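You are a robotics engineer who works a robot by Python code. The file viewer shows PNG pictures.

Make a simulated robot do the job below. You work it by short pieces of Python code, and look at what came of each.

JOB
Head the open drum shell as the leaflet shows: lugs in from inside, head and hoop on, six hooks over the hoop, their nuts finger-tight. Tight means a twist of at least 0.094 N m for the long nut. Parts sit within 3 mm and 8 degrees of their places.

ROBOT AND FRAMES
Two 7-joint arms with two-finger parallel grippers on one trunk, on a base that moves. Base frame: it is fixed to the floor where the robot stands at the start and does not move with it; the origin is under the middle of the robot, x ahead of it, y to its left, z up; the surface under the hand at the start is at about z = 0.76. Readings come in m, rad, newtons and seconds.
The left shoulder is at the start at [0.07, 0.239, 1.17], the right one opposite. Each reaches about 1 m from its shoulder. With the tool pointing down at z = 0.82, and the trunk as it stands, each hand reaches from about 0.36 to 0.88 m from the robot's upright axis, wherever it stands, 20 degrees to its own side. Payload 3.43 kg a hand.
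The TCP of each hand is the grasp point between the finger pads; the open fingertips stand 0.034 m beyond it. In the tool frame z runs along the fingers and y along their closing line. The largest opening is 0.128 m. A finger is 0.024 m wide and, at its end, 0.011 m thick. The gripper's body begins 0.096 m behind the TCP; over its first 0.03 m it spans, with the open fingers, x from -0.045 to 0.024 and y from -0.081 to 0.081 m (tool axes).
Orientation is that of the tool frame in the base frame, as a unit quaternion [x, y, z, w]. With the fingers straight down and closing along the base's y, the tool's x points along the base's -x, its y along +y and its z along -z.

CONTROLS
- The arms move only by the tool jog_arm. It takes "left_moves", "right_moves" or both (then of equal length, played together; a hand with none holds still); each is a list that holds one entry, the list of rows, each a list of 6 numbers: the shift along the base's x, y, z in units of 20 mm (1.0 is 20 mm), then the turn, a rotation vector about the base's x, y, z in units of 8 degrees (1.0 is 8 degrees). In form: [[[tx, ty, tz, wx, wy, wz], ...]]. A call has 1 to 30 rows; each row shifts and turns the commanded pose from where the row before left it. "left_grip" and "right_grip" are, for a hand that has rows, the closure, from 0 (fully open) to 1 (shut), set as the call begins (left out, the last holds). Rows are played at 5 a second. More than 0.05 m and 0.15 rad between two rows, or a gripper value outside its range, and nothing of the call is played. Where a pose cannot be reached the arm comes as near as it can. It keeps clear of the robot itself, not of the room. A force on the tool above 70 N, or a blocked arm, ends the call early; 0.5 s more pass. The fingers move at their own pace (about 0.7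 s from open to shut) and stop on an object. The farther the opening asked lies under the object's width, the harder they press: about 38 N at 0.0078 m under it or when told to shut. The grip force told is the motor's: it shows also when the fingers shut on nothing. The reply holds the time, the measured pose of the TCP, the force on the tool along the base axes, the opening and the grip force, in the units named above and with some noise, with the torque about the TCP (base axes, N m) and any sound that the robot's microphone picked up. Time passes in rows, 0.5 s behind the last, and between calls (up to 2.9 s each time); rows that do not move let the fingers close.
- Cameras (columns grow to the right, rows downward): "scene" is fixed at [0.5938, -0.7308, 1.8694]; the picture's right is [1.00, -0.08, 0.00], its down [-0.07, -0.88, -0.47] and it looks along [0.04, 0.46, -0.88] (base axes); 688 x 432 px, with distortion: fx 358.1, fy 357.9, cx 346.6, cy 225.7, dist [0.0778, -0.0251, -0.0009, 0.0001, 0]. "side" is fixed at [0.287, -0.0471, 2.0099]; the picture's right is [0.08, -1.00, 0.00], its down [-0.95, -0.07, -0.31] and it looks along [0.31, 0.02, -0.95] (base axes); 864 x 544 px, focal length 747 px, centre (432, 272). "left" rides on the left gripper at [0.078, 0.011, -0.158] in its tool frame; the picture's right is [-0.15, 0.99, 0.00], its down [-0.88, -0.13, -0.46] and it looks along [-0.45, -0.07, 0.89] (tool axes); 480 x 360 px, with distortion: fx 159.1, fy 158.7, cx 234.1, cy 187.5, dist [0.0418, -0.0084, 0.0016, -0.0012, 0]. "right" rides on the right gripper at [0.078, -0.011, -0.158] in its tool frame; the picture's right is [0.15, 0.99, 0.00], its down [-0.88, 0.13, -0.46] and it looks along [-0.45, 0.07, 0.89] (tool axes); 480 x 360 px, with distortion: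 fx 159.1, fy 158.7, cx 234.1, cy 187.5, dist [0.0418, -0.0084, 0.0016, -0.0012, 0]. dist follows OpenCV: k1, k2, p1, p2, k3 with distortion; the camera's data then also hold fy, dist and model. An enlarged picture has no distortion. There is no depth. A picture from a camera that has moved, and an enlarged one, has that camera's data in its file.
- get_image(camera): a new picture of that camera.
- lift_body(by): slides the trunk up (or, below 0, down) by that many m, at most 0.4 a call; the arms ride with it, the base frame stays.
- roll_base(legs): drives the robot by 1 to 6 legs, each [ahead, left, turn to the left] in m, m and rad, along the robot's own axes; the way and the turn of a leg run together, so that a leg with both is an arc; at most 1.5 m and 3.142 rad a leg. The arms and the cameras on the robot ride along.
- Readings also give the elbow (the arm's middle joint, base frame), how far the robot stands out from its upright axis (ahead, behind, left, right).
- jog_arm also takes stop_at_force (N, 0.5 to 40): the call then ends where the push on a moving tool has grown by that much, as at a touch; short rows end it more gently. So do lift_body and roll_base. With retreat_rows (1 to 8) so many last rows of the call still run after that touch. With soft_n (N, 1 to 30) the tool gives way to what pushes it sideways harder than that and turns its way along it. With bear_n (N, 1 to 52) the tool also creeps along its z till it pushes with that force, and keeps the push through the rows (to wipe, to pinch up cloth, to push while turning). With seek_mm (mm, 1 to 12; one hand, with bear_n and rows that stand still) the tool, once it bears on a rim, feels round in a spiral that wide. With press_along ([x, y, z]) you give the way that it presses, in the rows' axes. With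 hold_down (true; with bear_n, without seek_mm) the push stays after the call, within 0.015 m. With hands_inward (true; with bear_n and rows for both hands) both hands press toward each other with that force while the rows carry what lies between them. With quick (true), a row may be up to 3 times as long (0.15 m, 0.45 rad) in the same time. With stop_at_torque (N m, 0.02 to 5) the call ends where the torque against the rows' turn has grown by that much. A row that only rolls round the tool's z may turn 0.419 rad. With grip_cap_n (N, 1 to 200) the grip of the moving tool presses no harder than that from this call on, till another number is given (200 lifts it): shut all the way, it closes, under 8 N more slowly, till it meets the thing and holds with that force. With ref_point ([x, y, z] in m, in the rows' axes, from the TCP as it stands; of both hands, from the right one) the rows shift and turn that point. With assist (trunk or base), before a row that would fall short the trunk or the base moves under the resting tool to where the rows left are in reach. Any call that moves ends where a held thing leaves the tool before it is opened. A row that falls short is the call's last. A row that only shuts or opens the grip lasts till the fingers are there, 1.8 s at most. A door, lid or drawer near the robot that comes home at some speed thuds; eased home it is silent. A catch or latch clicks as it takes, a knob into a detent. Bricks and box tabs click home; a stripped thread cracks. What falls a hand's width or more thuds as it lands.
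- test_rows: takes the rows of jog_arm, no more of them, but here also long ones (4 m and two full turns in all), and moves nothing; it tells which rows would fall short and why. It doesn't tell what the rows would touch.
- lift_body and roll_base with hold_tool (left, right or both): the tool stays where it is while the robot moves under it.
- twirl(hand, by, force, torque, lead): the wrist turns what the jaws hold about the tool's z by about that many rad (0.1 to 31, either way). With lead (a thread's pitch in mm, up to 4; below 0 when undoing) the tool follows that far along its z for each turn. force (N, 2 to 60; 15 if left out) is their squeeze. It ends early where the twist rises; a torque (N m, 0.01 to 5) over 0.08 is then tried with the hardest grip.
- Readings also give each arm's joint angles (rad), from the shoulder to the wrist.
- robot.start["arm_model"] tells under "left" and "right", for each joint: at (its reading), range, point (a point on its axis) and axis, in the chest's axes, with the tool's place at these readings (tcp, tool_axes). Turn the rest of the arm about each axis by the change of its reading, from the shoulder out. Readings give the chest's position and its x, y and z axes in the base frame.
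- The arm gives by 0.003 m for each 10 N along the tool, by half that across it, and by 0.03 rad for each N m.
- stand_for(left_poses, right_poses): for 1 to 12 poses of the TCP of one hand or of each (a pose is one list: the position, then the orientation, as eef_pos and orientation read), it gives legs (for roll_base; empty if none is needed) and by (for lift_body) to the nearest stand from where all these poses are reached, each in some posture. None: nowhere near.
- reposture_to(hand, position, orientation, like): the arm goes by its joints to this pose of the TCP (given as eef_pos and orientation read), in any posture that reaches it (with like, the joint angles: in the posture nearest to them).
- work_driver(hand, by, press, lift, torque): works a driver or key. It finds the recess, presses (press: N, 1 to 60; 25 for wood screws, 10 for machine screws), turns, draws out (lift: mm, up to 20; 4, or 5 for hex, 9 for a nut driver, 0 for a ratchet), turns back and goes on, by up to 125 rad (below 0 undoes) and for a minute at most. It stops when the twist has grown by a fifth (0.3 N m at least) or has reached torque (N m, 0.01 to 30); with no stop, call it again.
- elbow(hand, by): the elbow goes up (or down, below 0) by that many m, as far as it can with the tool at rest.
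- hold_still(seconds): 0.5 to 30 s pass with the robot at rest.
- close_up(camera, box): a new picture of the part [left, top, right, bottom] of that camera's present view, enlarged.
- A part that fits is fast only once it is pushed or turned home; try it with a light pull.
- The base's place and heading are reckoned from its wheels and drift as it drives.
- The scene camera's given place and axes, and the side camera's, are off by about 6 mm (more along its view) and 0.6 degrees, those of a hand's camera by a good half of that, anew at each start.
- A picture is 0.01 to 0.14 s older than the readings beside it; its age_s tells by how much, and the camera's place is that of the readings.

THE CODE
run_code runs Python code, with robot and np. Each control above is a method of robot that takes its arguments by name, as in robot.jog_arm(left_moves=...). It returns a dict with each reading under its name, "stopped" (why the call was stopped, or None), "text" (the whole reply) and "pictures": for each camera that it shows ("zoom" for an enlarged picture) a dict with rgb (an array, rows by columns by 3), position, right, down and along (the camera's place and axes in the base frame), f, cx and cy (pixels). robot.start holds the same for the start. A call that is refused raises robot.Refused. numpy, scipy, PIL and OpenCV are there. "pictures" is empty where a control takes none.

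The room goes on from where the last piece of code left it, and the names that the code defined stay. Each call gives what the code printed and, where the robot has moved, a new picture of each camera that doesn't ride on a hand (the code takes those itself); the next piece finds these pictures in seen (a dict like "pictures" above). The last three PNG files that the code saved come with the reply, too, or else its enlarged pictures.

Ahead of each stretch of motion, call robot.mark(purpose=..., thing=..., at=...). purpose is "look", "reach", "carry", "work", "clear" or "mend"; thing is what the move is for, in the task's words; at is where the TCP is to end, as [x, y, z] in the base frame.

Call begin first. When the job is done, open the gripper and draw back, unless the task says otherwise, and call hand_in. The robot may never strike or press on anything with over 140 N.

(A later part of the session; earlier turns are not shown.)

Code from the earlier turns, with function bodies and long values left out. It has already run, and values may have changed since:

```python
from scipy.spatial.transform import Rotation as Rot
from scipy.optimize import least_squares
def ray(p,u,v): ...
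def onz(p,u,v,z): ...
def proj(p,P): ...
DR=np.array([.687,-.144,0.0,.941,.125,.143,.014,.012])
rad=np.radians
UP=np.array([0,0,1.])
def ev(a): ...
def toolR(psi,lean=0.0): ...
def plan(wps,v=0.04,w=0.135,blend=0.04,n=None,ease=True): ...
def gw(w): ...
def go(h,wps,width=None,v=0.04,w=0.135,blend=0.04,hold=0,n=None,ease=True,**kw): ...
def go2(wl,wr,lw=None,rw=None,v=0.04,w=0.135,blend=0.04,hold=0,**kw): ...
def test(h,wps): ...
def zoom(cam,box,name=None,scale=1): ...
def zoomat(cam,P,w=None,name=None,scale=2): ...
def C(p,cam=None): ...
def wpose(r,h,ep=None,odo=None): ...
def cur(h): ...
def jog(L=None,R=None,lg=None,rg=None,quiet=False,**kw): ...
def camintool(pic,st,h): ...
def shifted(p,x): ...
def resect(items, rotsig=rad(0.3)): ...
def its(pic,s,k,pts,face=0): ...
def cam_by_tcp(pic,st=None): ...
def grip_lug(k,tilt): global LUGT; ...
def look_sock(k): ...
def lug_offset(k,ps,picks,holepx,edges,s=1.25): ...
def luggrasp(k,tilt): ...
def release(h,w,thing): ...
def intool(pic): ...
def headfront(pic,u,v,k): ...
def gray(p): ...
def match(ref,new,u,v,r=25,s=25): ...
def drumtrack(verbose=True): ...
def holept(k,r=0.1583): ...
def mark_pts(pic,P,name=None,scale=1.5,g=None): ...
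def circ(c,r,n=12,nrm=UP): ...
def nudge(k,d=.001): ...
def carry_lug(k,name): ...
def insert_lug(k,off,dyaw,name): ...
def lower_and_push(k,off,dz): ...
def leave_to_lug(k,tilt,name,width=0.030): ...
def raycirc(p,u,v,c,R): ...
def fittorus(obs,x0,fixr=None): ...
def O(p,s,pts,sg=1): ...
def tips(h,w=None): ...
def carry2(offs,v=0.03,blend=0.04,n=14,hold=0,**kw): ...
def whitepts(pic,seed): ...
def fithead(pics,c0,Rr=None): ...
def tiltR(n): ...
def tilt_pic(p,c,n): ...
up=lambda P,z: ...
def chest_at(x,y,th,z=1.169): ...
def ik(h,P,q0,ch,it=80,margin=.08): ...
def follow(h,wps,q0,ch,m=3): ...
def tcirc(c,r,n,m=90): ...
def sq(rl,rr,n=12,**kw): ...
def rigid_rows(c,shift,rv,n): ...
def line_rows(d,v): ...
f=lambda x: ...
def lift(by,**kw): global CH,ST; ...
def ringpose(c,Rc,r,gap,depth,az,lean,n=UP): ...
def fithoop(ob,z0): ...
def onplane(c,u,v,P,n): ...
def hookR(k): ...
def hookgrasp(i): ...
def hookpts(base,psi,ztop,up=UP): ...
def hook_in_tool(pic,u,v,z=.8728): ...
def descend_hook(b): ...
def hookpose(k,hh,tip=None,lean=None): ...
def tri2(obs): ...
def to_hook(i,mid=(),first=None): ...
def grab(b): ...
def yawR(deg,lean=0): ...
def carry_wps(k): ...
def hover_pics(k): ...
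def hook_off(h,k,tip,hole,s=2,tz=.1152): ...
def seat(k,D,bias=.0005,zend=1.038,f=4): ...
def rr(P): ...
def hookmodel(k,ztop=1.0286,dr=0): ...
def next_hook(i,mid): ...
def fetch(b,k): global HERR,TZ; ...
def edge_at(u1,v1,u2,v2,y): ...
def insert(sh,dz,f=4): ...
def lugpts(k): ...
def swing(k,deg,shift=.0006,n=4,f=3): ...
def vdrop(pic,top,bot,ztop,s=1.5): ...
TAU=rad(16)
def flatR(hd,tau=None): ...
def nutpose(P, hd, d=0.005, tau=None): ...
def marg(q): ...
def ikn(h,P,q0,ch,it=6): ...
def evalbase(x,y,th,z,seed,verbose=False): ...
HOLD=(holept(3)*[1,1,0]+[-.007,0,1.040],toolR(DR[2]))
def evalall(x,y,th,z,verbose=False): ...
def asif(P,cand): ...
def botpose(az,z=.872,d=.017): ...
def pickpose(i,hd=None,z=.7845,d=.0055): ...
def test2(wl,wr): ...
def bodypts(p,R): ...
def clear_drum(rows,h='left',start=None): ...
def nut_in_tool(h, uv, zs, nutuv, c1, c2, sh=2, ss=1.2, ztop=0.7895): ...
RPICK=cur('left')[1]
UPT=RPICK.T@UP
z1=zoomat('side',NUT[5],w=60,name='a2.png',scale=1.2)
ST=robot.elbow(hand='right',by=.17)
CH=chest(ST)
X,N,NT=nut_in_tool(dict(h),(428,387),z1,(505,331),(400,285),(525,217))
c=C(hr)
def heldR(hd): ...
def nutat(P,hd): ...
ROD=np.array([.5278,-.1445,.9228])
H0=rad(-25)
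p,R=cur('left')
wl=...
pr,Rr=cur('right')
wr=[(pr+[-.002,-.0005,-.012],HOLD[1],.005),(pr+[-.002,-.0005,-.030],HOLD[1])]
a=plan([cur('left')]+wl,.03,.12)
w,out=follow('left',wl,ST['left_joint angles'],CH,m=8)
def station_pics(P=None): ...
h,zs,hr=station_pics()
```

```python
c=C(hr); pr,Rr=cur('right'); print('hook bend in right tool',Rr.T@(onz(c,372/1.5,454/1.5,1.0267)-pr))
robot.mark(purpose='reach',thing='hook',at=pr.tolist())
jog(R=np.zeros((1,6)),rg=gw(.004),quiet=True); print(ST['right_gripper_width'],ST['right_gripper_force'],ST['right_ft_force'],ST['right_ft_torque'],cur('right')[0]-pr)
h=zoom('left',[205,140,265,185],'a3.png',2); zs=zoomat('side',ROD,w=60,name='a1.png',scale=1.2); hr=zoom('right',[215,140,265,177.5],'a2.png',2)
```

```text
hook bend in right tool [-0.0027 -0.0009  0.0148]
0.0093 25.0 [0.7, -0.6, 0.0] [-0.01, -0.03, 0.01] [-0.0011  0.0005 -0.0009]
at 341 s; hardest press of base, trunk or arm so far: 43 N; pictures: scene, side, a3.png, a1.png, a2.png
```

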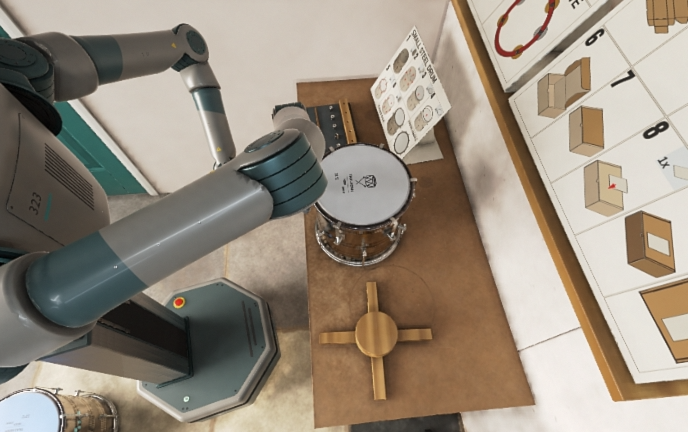

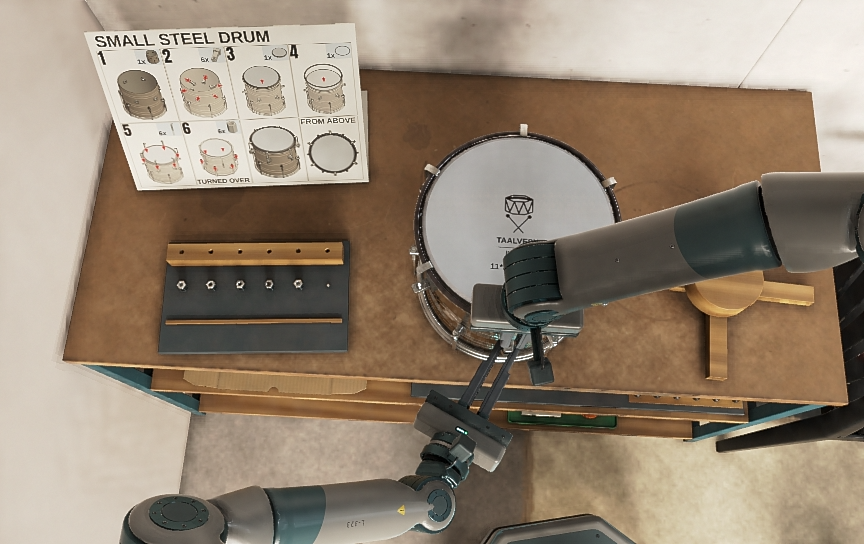

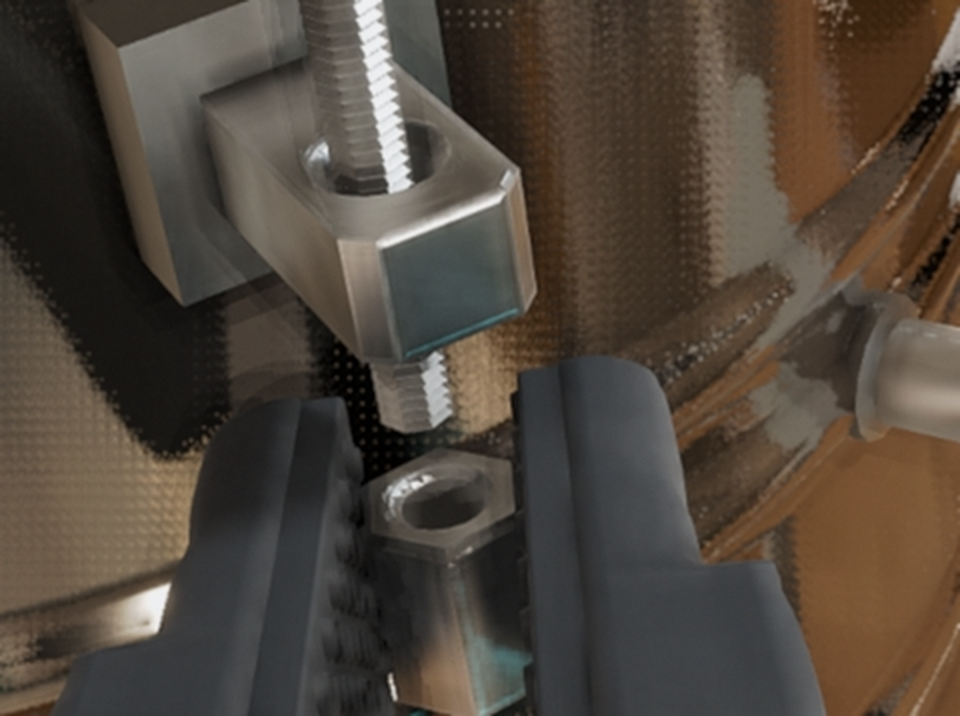

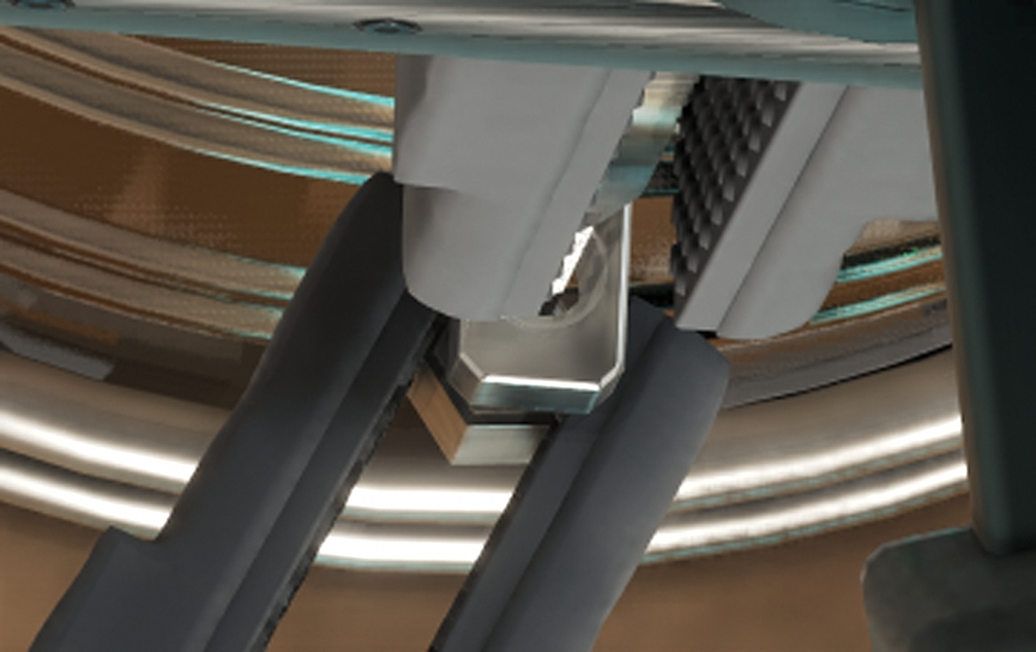

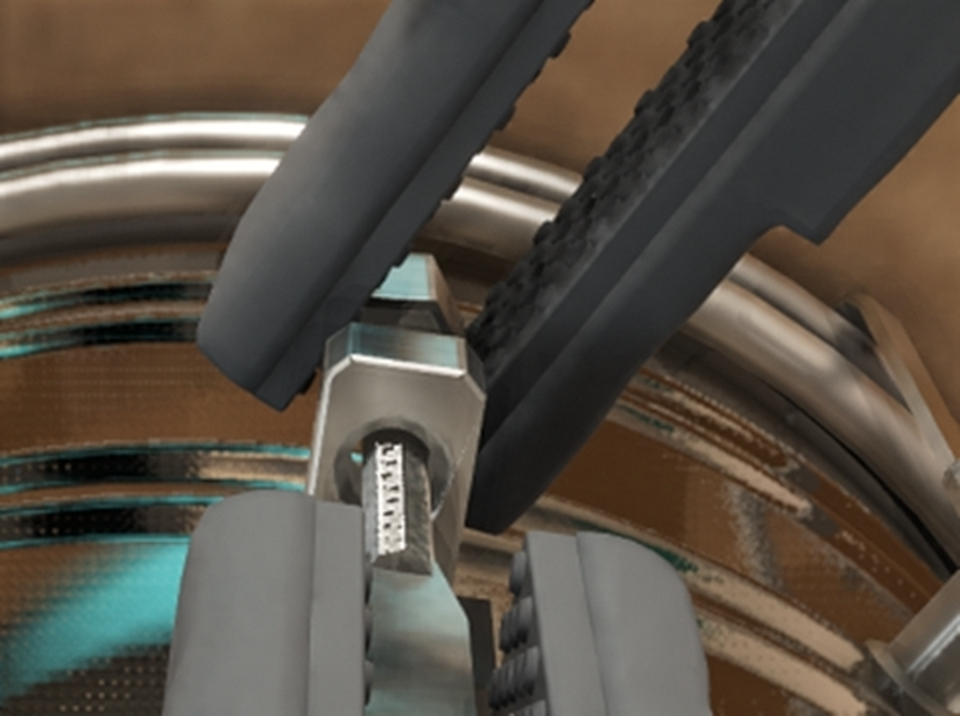

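```python
def fit_station(h,zs,Lc,Sc,Sf,tipuv,az,sh=2,ss=1.2,nutuv=None):
    p,R=wpose(h['st'],'left'); w=h['st']['left_gripper_width']; ih=intool(h)
    cs=[onz(C(zs),u/ss,v/ss,.9457) for u,v in Sc]; mid=(cs[0]+cs[1])/2; out=ev(az); t=np.cross(UP,out); H=mid-out*.0097
    cw=[mid-t*.005,mid+t*.005]
    def f(x):
        e=[proj(ih,R.T@(c-x))[0]*sh-uv for c,uv in zip(cw,Lc)]
        e+=[proj(C(zs),x+R@np.array(T))[0]*ss-uv for T,uv in Sf]
        return np.concatenate(e)/10
    s=least_squares(f,p,x_scale=1e-3); x=s.x
    o,d=ray(ih,tipuv[0]/sh,tipuv[1]/sh); o=x+R@o; d=R@d; k=((H-o)[:2]@d[:2])/(d[:2]@d[:2]); tip=o+k*d
    D=tip-(x+R@NT)
    print('hole',H.round(4),'tcp err',(x-p).round(4),'res',s.fun.round(2),'\nrod tip',tip.round(4),'tip-nut',D.round(4))
    return x,tip,D
w=ST['left_gripper_width']; R=cur('left')[1]
fw=np.cross(R.T@UP,[0,1,0]); fw=fw*np.sign(fw[2])
print(proj(intool(h),NT)*2)
Sf=[([.0117,w/2+.0005,.034],(636,297)),(NT-fw*.0075-UPT*.0008,(468,424)),(NT-fw*.0075-UPT*.0175,(455,463))]
X,TIPW,D=fit_station(h,zs,[(381,245),(503,195)],[(482,378),(600,384)],Sf,(417,411),np.pi+DR[2])
```

```text
[[441.2711 497.6999]]
hole [ 0.528  -0.1446  0.9457] tcp err [0.0002 0.0001 0.0002] res [-0.7   0.14 -0.    0.01 -1.12 -0.17  0.34 -0.03 -0.07 -0.15] 
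rod tip [ 0.5281 -0.1443  0.9244] tip-nut [0.0007 0.0004 0.0081]
at 341 s; hardest press of base, trunk or arm so far: 43 N; pictures: none, as the robot has not moved
```

```python
def ft(h='left'): return np.array(ST[h+'_ft_force']),np.array(ST[h+'_ft_torque'])
p=cur('left')[0]; robot.mark(purpose='carry',thing='long nut',at=(p+[.0007,.0004,.009]).tolist())
rows=[[.0005,.0003,.0025],[.0002,.0001,.002],[0,0,.0015],[0,0,.001],[0,0,.001],[0,0,.0007],[0,0,.0005],[0,0,0],[0,0,0]]
jog(L=np.c_[np.array(rows)/.02,np.zeros((len(rows),3))],stop_at_force=3,quiet=True); print(cur('left')[0]-p,ST['stopped']); print(ST['text'])
h=zoom('left',[205,140,265,185],'a3.png',2)
```

```text
[0.0009 0.0017 0.0101] None
clock: 342.5
left_eef_pos: [0.5026, -0.1336, 0.9298]
left_orientation: [0.78, -0.171, 0.588, 0.13]
left_ft_force: [0.6, -0.2, -1.3]
left_mean force: [0.5, -0.74, -0.9]
left_ft_torque: [0.04, 0.05, -0.01]
left_gripper_width: 0.0125
left_gripper_force: 20.3
left_joint angles: [1.011, 0.824, -2.128, 1.986, -1.038, -0.885, -1.012]
left_elbow: [0.2186, 0.2111, 1.2076]
right_eef_pos: [0.5204, -0.1459, 1.0408]
right_orientation: [-0.004, 1.0, 0.0, 0.0]
right_ft_force: [0.9, 1.0, 1.2]
right_mean force: [0.6, 0.78, 1.28]
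right_ft_torque: [0.05, -0.01, -0.01]
right_gripper_width: 0.0093
right_gripper_force: 24.1
right_joint angles: [1.799, -0.122, -2.18, 1.541, -1.274, 0.96, -1.428]
right_elbow: [0.5292, -0.4297, 1.4647]
left joints allow a turn about the tool's z of: [2.094, -6.283]
trunk travel left (down, up): [-0.867, 0.073]
robot x, y, heading: [0.02, -0.3834, 0.224]
stands out: [0.594, 0.299, 0.621, 0.304]
chest position: [0.0253, -0.3792, 1.3859]
chest axes: [[0.9748, 0.223, -0.0041], [-0.223, 0.9748, -0.0017], [0.0036, 0.0025, 1.0]]
hardest press of base, trunk or arm so far: 43 N
stops so far: 1
at 343 s; hardest press of base, trunk or arm so far: 43 N; pictures: scene, side, a3.png
```

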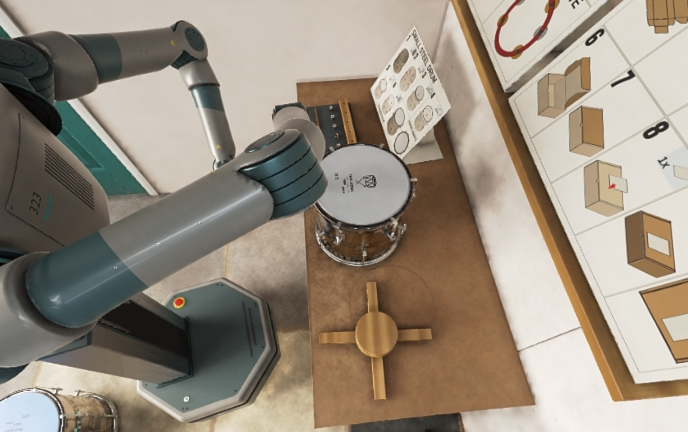

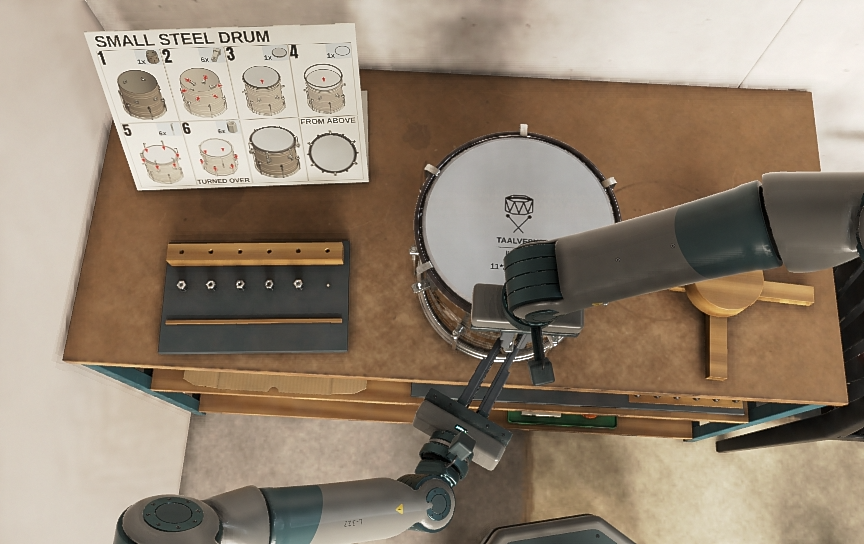

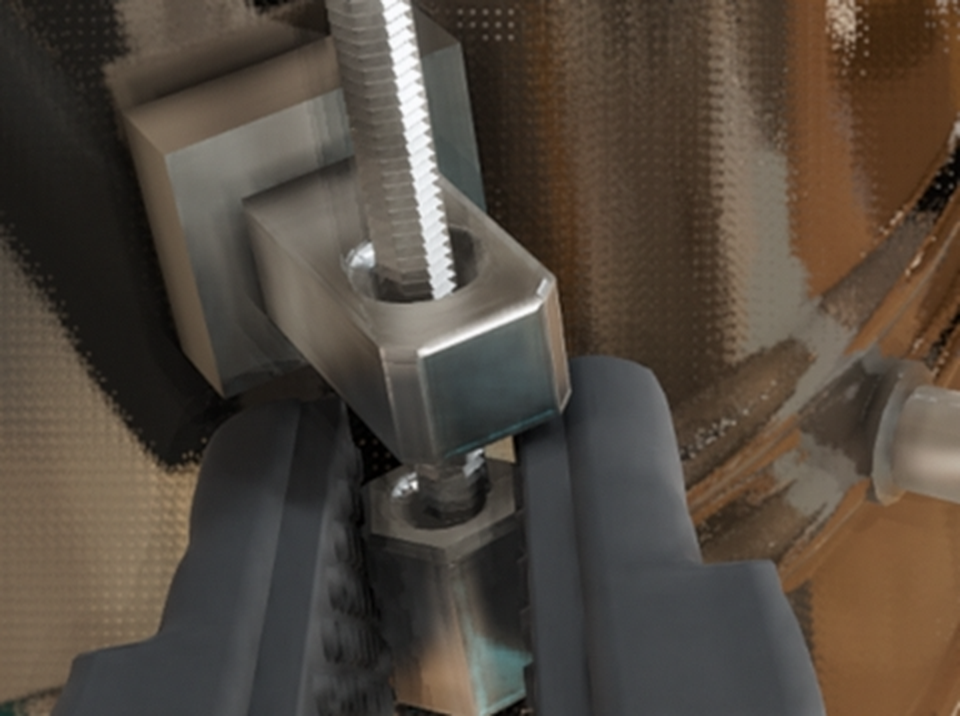

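```python
def heading(h='left'):
    a=cur(h)[1][:,2]; return np.degrees(np.arctan2(a[1],a[0]))
def yawrows(deg,n,T=None,extra=(0,0,0),ease=True):
    p,R=cur('left'); c=R@(NT if T is None else T); u=np.ones(n)
    if ease and n>=4: u[0]=u[-1]=.5
    u=u/u.sum(); rows=[]; v=-c
    for f in u:
        Q=Rot.from_rotvec(UP*rad(deg)*f).as_matrix(); rows.append(np.r_[(Q@v-v+np.array(extra)*f)/.02,0,0,deg*f/8]); v=Q@v
    return np.array(rows)
def rep(tag=''):
    p,R=cur('left'); N=p+R@NT; F=np.array(ST.get('left_mean force',ST['left_ft_force'])); Tq=np.array(ST['left_ft_torque'])-np.cross(N-p,F)
    print(tag,'hd %.1f'%heading(),'nut',((N-ROD)*1000).round(1),'FL',F,'Tz %.3f'%Tq[2],'w',ST['left_gripper_width'],'| R',((cur('right')[0]-HOLD[0])*1000).round(1),ST.get('right_mean force',ST['right_ft_force']),ST['right_ft_torque'][2],ST['stopped'] or '',[l for l in ST['text'].split('\n') if any(k in l for k in('leant','short','sound','heard','click','crack','thud'))])
rep()
robot.mark(purpose='work',thing='long nut',at=nutat(ROD,rad(35))[0].tolist())
rows=yawrows(30,7); rows[0,:3]+=np.array([0,-.0006,0])/.02
jog(L=np.r_[rows,np.zeros((2,6))],bear_n=2,press_along=[0,0,1],quiet=True); rep()
h=zoom('left',[205,140,265,185],'a3.png',2)
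```

```text
hd -24.8 nut [0.3 1.4 3.3] FL [ 0.5  -0.74 -0.9 ] Tz 0.003 w 0.0125 | R [-0.5  1.8  0.8] [0.6, 0.78, 1.28] -0.01  []
 hd 5.0 nut [0.5 0.6 3.4] FL [ 0.31 -0.1  -1.75] Tz 0.004 w 0.0125 | R [0.9 0.9 1. ] [0.87, 0.11, 0.31] 0.03  []
at 345 s; hardest press of base, trunk or arm so far: 43 N; pictures: scene, side, a3.png
```

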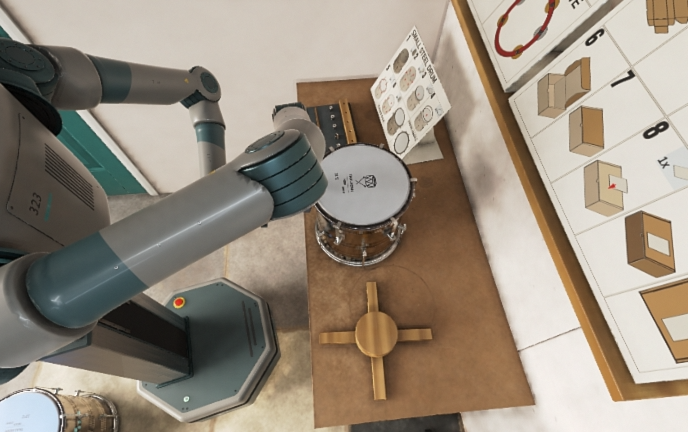

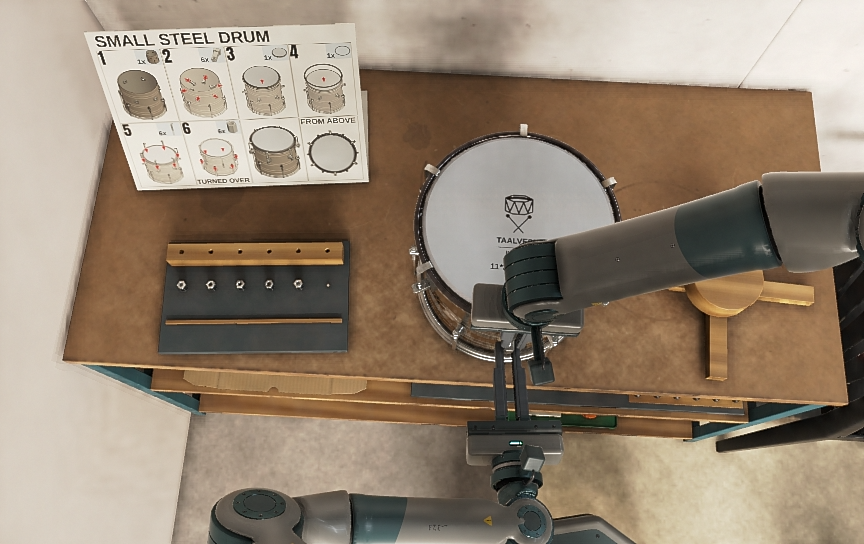

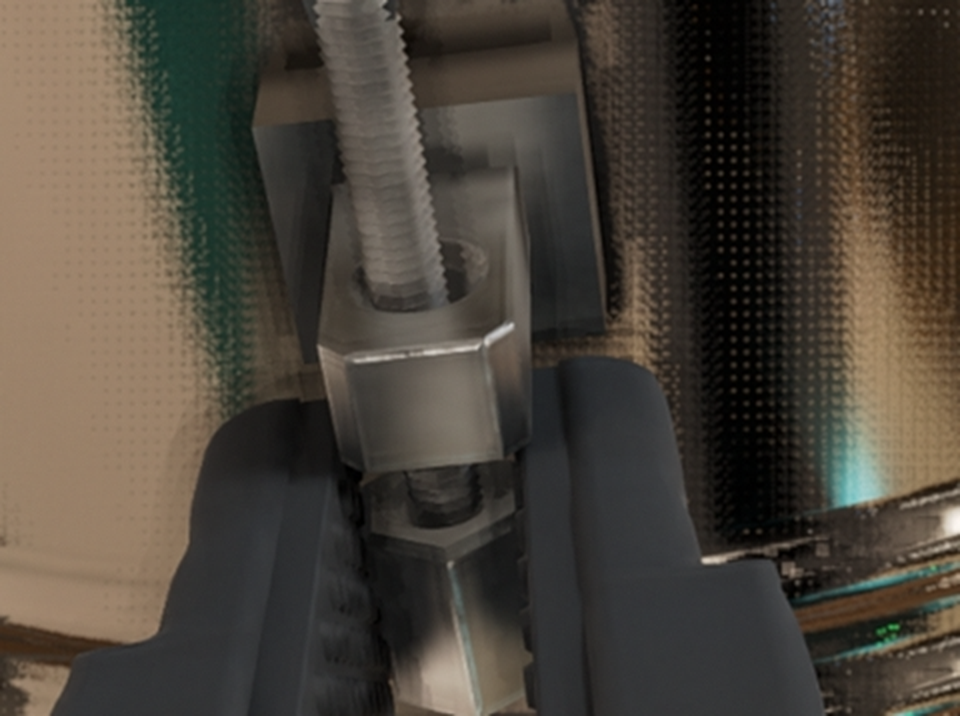

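```python
jog(L=np.r_[yawrows(30,7),np.zeros((2,6))],bear_n=2,press_along=[0,0,1],quiet=True); rep()
h=zoom('left',[205,140,265,185],'a2.png',2)
jog(L=np.r_[np.tile([0,0,-.0007/.02,0,0,0],(3,1)),np.zeros((3,6))],stop_at_force=6,quiet=True); rep('pull')
h=zoom('left',[205,140,265,185],'a3.png',2)
```

```text
hd 35.2 nut [ 0.1 -0.4  5.6] FL [-2.23 -0.77 -1.18] Tz 0.002 w 0.0125 | R [0.6 0.5 1.1] [0.47, -0.4, 0.45] -0.02  []
pull hd 35.2 nut [ 0.1 -0.5  5.4] FL [-2.32  0.72  2.44] Tz -0.044 w 0.0124 | R [0.6 0.5 1.1] [0.72, -0.86, 0.56] -0.03  []
at 348 s; hardest press of base, trunk or arm so far: 43 N; pictures: scene, side, a2.png, a3.png
```

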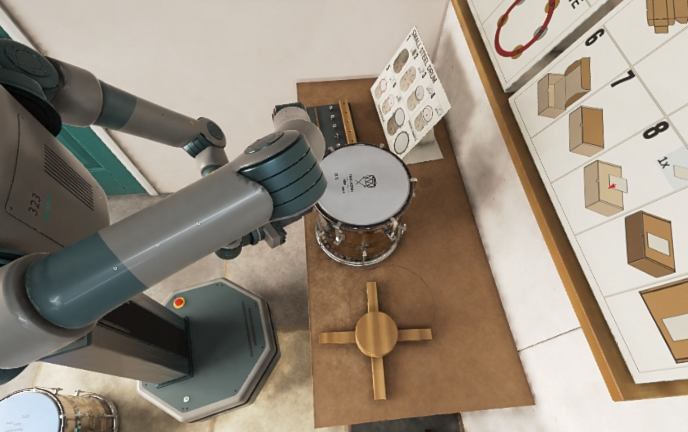

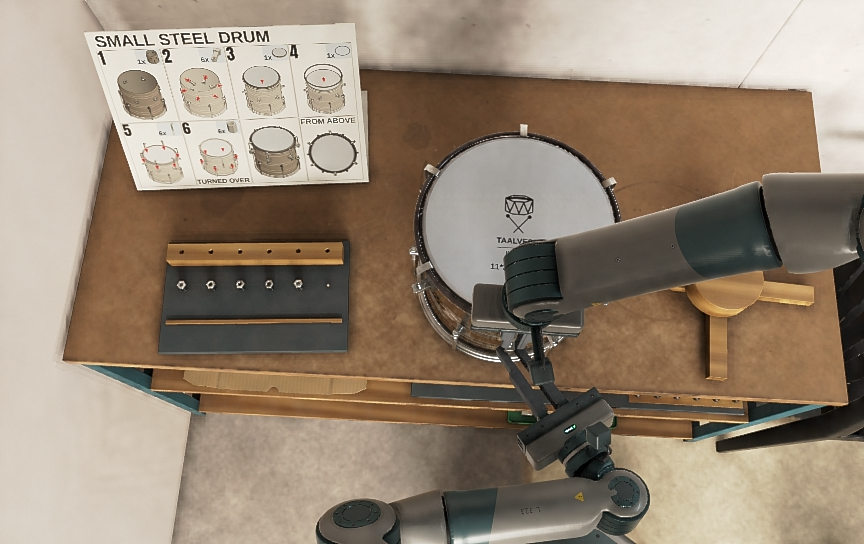

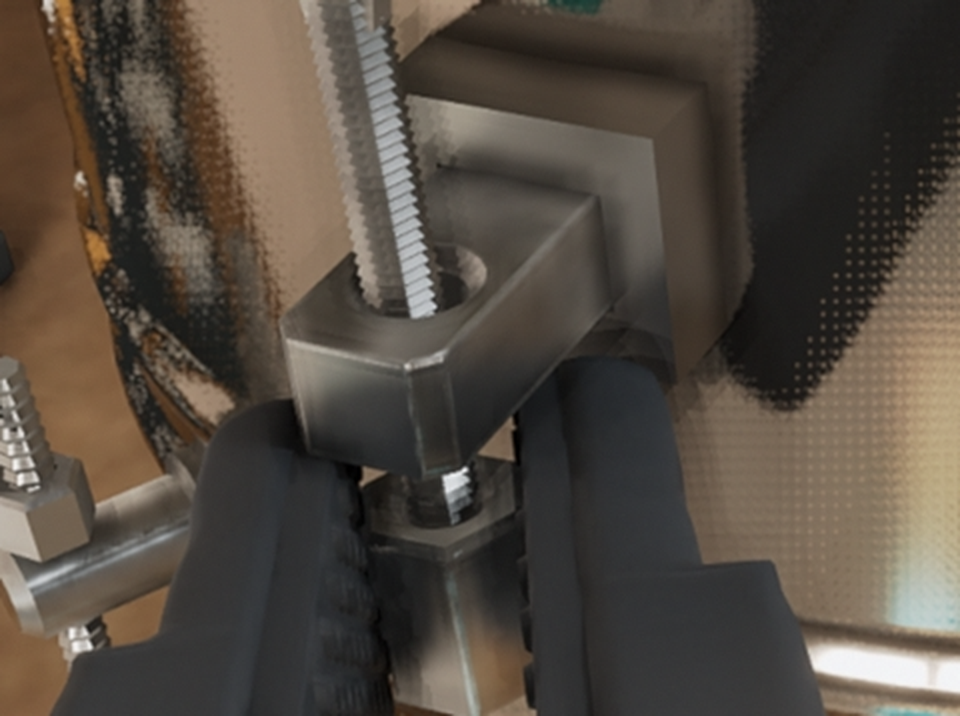

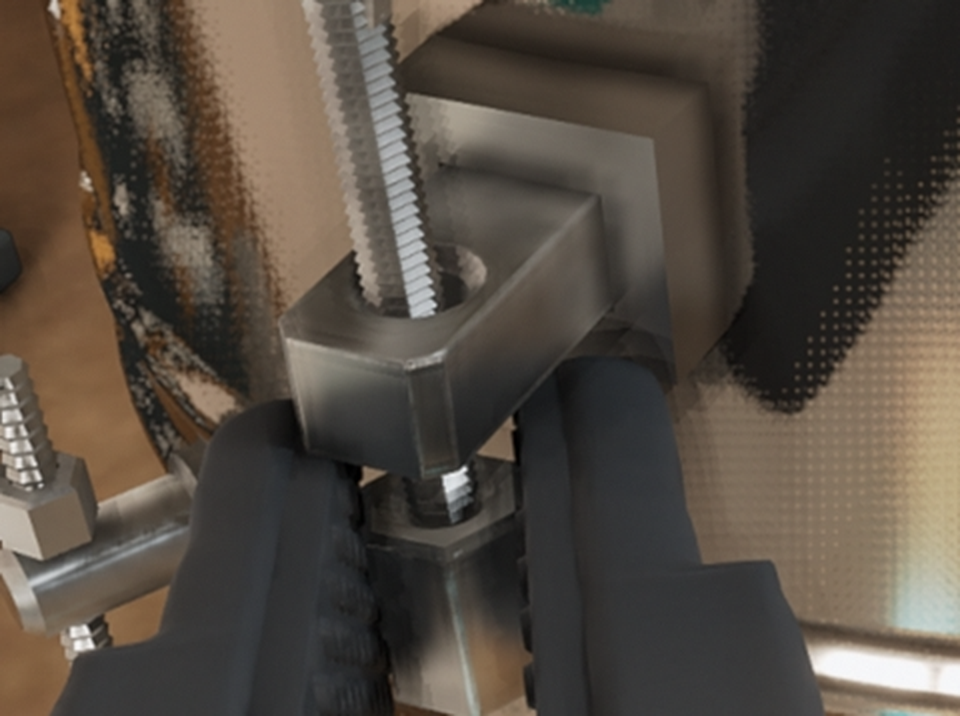

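```python
jog(L=np.r_[np.tile([-.0005/.02,0,-.0005/.02,0,0,0],(3,1)),np.zeros((3,6))],stop_at_force=6,quiet=True); rep('pull')
h=zoom('left',[205,140,265,185],'a3.png',2)
```

```text
pull hd 35.1 nut [-0.8  0.1  2.4] FL [2.14 0.53 0.68] Tz 0.002 w 0.0125 | R [0.6 0.6 1.1] [-0.76, -0.61, 0.73] 0.0  []
at 350 s; hardest press of base, trunk or arm so far: 43 N; pictures: scene, side, a3.png
```

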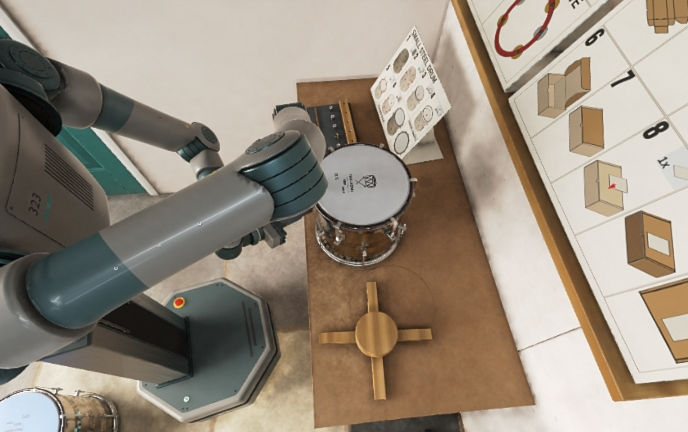

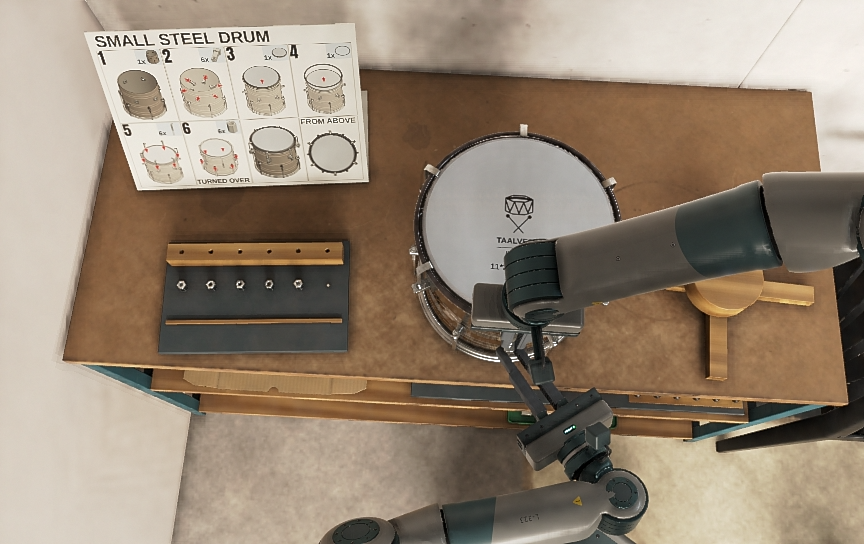

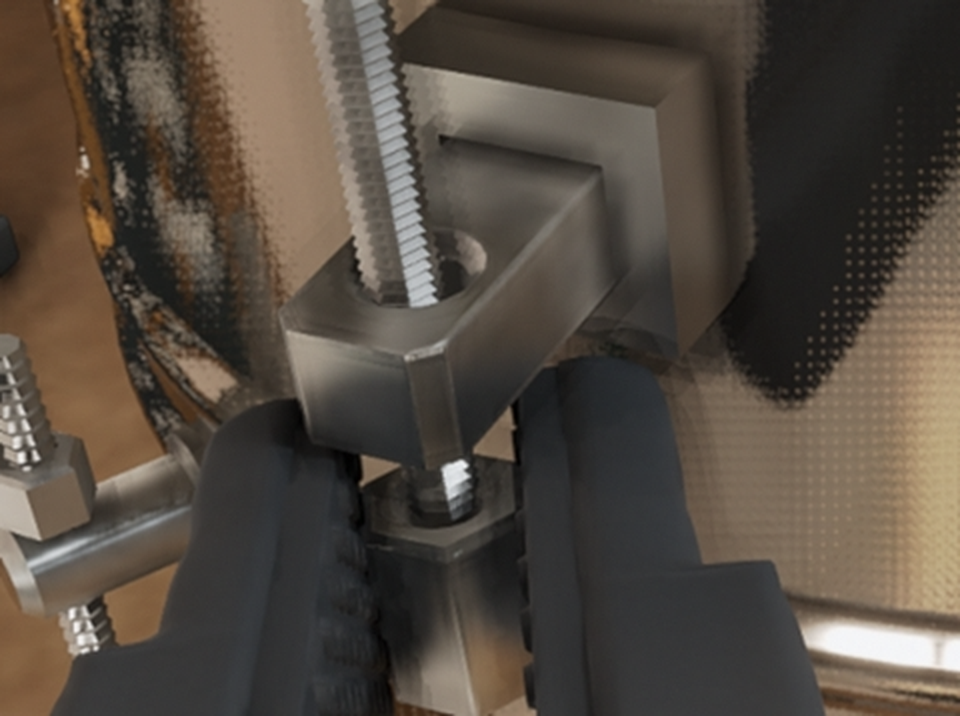

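```python
def flipR(hd,tau=None): return toolR(hd,np.pi/2+(TAU if tau is None else tau))
NB=NT-UPT*.018; print(NB)
def flipat(P,hd,tau=None): R=flipR(hd,tau); return np.array(P)-R@NB,R
q0=np.array(ST['left_joint angles']); print(q0)
for dz in(0,-.08,-.16):
    ch=(CH[0]+UP*dz,CH[1]); print('dz',dz)
    for s7 in(np.pi,):
        seed=q0.copy(); seed[6]+=s7
        q,e,el=ikn('left',flipat(ROD,0),seed,ch,8); print(0,q.round(2),round(e,4),el.round(2))
        for s in(1,-1):
            qq=q
            for a in(30,60):
                qq,e,el=ik('left',flipat(ROD,rad(a*s)),qq,ch); print(a*s,qq.round(2),round(e,4),el.round(2))
def rollto(P,R,ang): return P,R@Rot.from_rotvec([0,0,ang]).as_matrix()
for sg in(1,-1):
    Pm=ROD+[-.08,0,-.01]
    seq=[nutat(ROD-UP*.012,rad(35)),nutat(ROD+[-.05,-.01,-.015],rad(20)),rollto(Pm,toolR(rad(180),-np.pi/2),sg*np.pi/2),flipat(ROD+[-.05,0,-.015],rad(-20)),flipat(ROD,rad(-30)),flipat(ROD,0),flipat(ROD,rad(30)),flipat(ROD,rad(55)),flipat(ROD,0),flipat(ROD,rad(-55))]
    print(sg,test('left',seq))
```

```text
[-0.013   0.0003  0.0333]
[ 0.52   0.349 -1.538  1.885 -0.745 -1.897 -1.459]
dz 0
0 [ 0.28  0.54 -1.39  1.52 -1.71 -1.21  2.26] 0.0 [0.1  0.08 1.02]
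30 [ 0.19  0.25 -1.2   1.39 -1.61 -1.51  1.93] 0.0 [ 0.1  -0.04  0.98]
60 [ 0.25 -0.09 -1.01  1.01 -1.6  -1.84  1.86] 0.0002 [ 0.17 -0.17  0.98]
-30 [ 0.52  0.7  -1.63  1.41 -2.06 -1.08  2.84] 0.0 [0.15 0.15 1.08]
-60 [ 1.04  0.56 -2.49  1.34 -1.91 -1.42  2.92] 0.0649 [0.29 0.14 1.18]
dz -0.08
0 [ 0.29  0.63 -1.34  1.81 -1.6  -1.15  2.05] 0.0003 [0.09 0.11 0.96]
30 [ 0.2   0.32 -1.19  1.68 -1.56 -1.49  1.7 ] 0.0 [ 0.1  -0.01  0.9 ]
60 [ 0.24 -0.01 -1.02  1.35 -1.64 -1.83  1.59] 0.0001 [ 0.16 -0.14  0.9 ]
-30 [ 0.54  0.82 -1.55  1.7  -1.98 -0.93  2.72] 0.0 [0.13 0.19 1.04]
-60 [ 1.18  0.65 -2.49  1.55 -1.93 -1.35  2.92] 0.0515 [0.29 0.17 1.15]
dz -0.16
0 [ 0.33  0.69 -1.3   2.05 -1.45 -1.11  1.84] 0.0 [0.1  0.14 0.9 ]
30 [ 0.24  0.35 -1.19  1.92 -1.49 -1.5   1.48] 0.0 [0.12 0.01 0.83]
60 [ 0.28  0.03 -1.04  1.59 -1.65 -1.83  1.34] 0.0001 [ 0.17 -0.12  0.82]
-30 [ 0.54  0.92 -1.44  1.94 -1.86 -0.78  2.59] 0.0 [0.11 0.21 0.99]
-60 [ 1.33  0.74 -2.49  1.76 -1.92 -1.25  2.92] 0.0455 [0.28 0.2  1.13]
1 left hand would fall short: row 4, 5, 6, 7, 8, 9, 10 (row 4: joint 5, 7 at its end (1 is at the shoulder); short by 0.002 m and 0.14 rad; another posture of the arm reaches the last pose; with assist the robot looks for a place from which the rows are in reach)
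-1 left hand would fall short: row 10 (row 10: joint 3, 7 at its end (1 is at the shoulder); short by 0.004 m and 0.122 rad; another posture of the arm reaches the last pose; with assist the robot looks for a place from which the rows are in reach)
at 350 s; hardest press of base, trunk or arm so far: 43 N; pictures: scene, side
```

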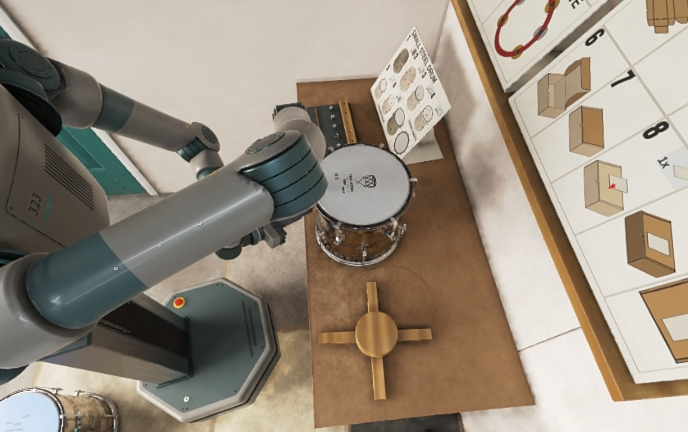

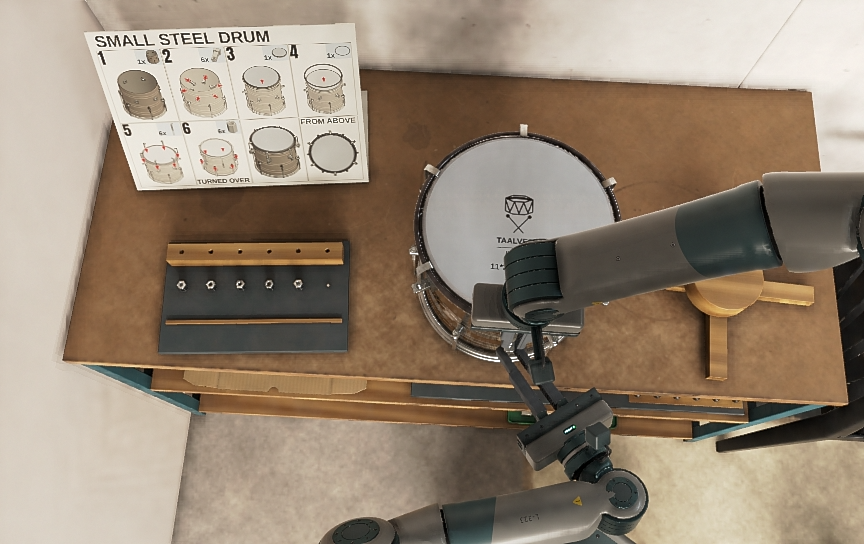

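```python
NT0=NT.copy(); H0=rad(-30)
p,R=cur('left'); Pm=ROD+[-.075,.005,-.012]
Rm=Rot.from_rotvec(UP*rad(0)).as_matrix()@toolR(rad(180),-np.pi/2)@Rot.from_rotvec([0,0,-np.pi/2]).as_matrix()
wl=[(p-UP*.016,R,.006),(p+[-.022,-.008,-.018],R,.01),(Pm,Rm,.03),flipat(ROD+[-.022,.010,-.018],H0)+(.012,),flipat(ROD-UP*.015,H0)+(.005,),flipat(ROD-UP*.006,H0)]
a=plan([cur('left')]+wl,.02,.14); print(len(a),test('left',wl))
def track(rows,T,start=None):
    p,R=start or cur('left'); o=[]
    for r in rows:
        p=p+r[:3]*.02; R=Rot.from_rotvec(r[3:]*rad(8)).as_matrix()@R; o.append(np.r_[p+R@T-ROD,p+R@[.1,.011,-.158]])
    return np.array(o)
print((track(a,NB)*1000).round(0)[::2])
```

```text
29 every row is in reach
[[  -1.    0.  -23.  408. -241. 1062.]
 [ -23.   -6.  -34.  383. -241. 1052.]
 [ -25.  -10.  -34.  358. -197. 1053.]
 [ -27.  -11.  -32.  336. -153. 1041.]
 [ -30.  -12.  -28.  318. -112. 1019.]
 [ -32.  -12.  -23.  306.  -77.  986.]
 [ -34.  -11.  -18.  301.  -51.  945.]
 [ -35.   -9.  -15.  306.  -32.  909.]
 [ -35.   -8.  -15.  319.  -16.  881.]
 [ -34.   -6.  -15.  333.   -8.  850.]
 [ -31.   -3.  -15.  348.   -9.  818.]
 [ -28.    1.  -16.  361.  -17.  788.]
 [ -25.    5.  -16.  372.  -33.  762.]
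 [ -13.    6.  -17.  388.  -53.  745.]
 [   0.   -0.   -6.  401.  -59.  755.]]
at 350 s; hardest press of base, trunk or arm so far: 43 N; pictures: scene, side
```

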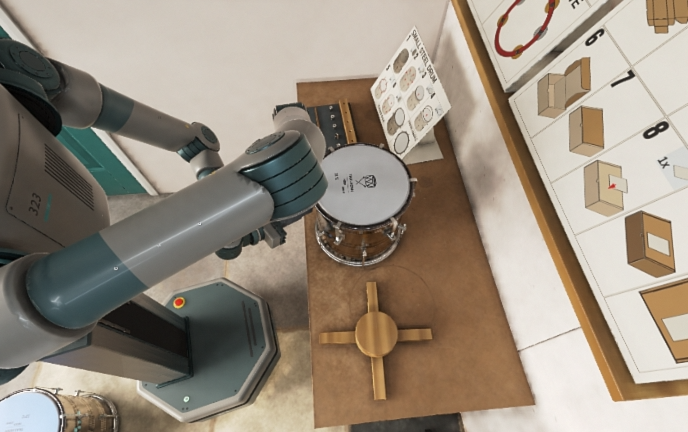

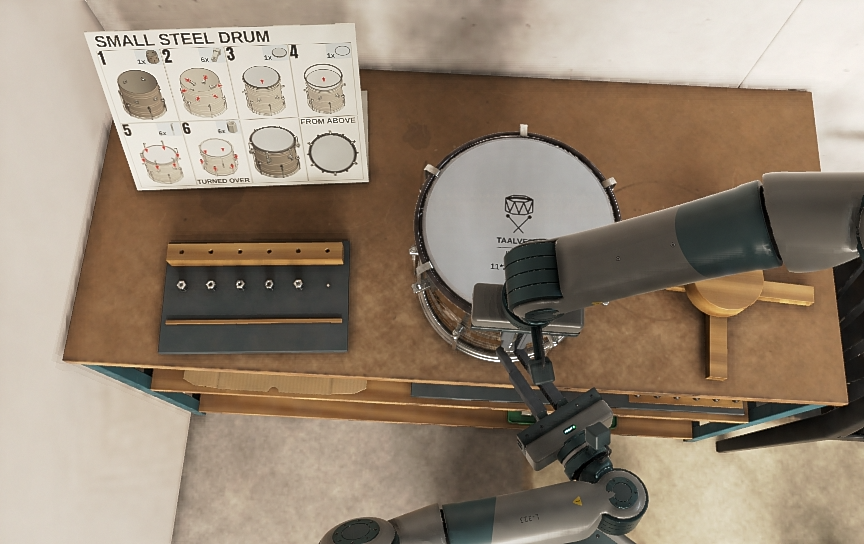

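```python
wl[-1]=flipat(ROD-UP*.008,H0); wl[-2]=flipat(ROD-UP*.017,H0)+(.005,)
robot.mark(purpose='mend',thing='long nut',at=wl[-1][0].tolist())
go('left',wl,v=.016,w=.14,hold=2,quiet=True); NT=NB.copy(); rep(); print(ST['left_joint angles'],ST['left_elbow'])
h=zoom('left',[205,160,265,205],'a3.png',2); zs=zoomat('side',ROD,w=60,name='a1.png',scale=1.2); hr=zoom('right',[215,140,265,177.5],'a2.png',2)
```

```text
hd -29.9 nut [ 0.3  0.3 -7.5] FL [ 0.22 -0.17  0.11] Tz 0.031 w 0.0125 | R [0.6 1.1 1. ] [0.15, -0.17, 0.2] 0.0  []
[0.485, 0.689, -1.581, 1.408, -2.093, -1.065, 2.843] [0.1384, 0.1431, 1.0744]
at 357 s; hardest press of base, trunk or arm so far: 43 N; pictures: scene, side, a3.png, a1.png, a2.png
```

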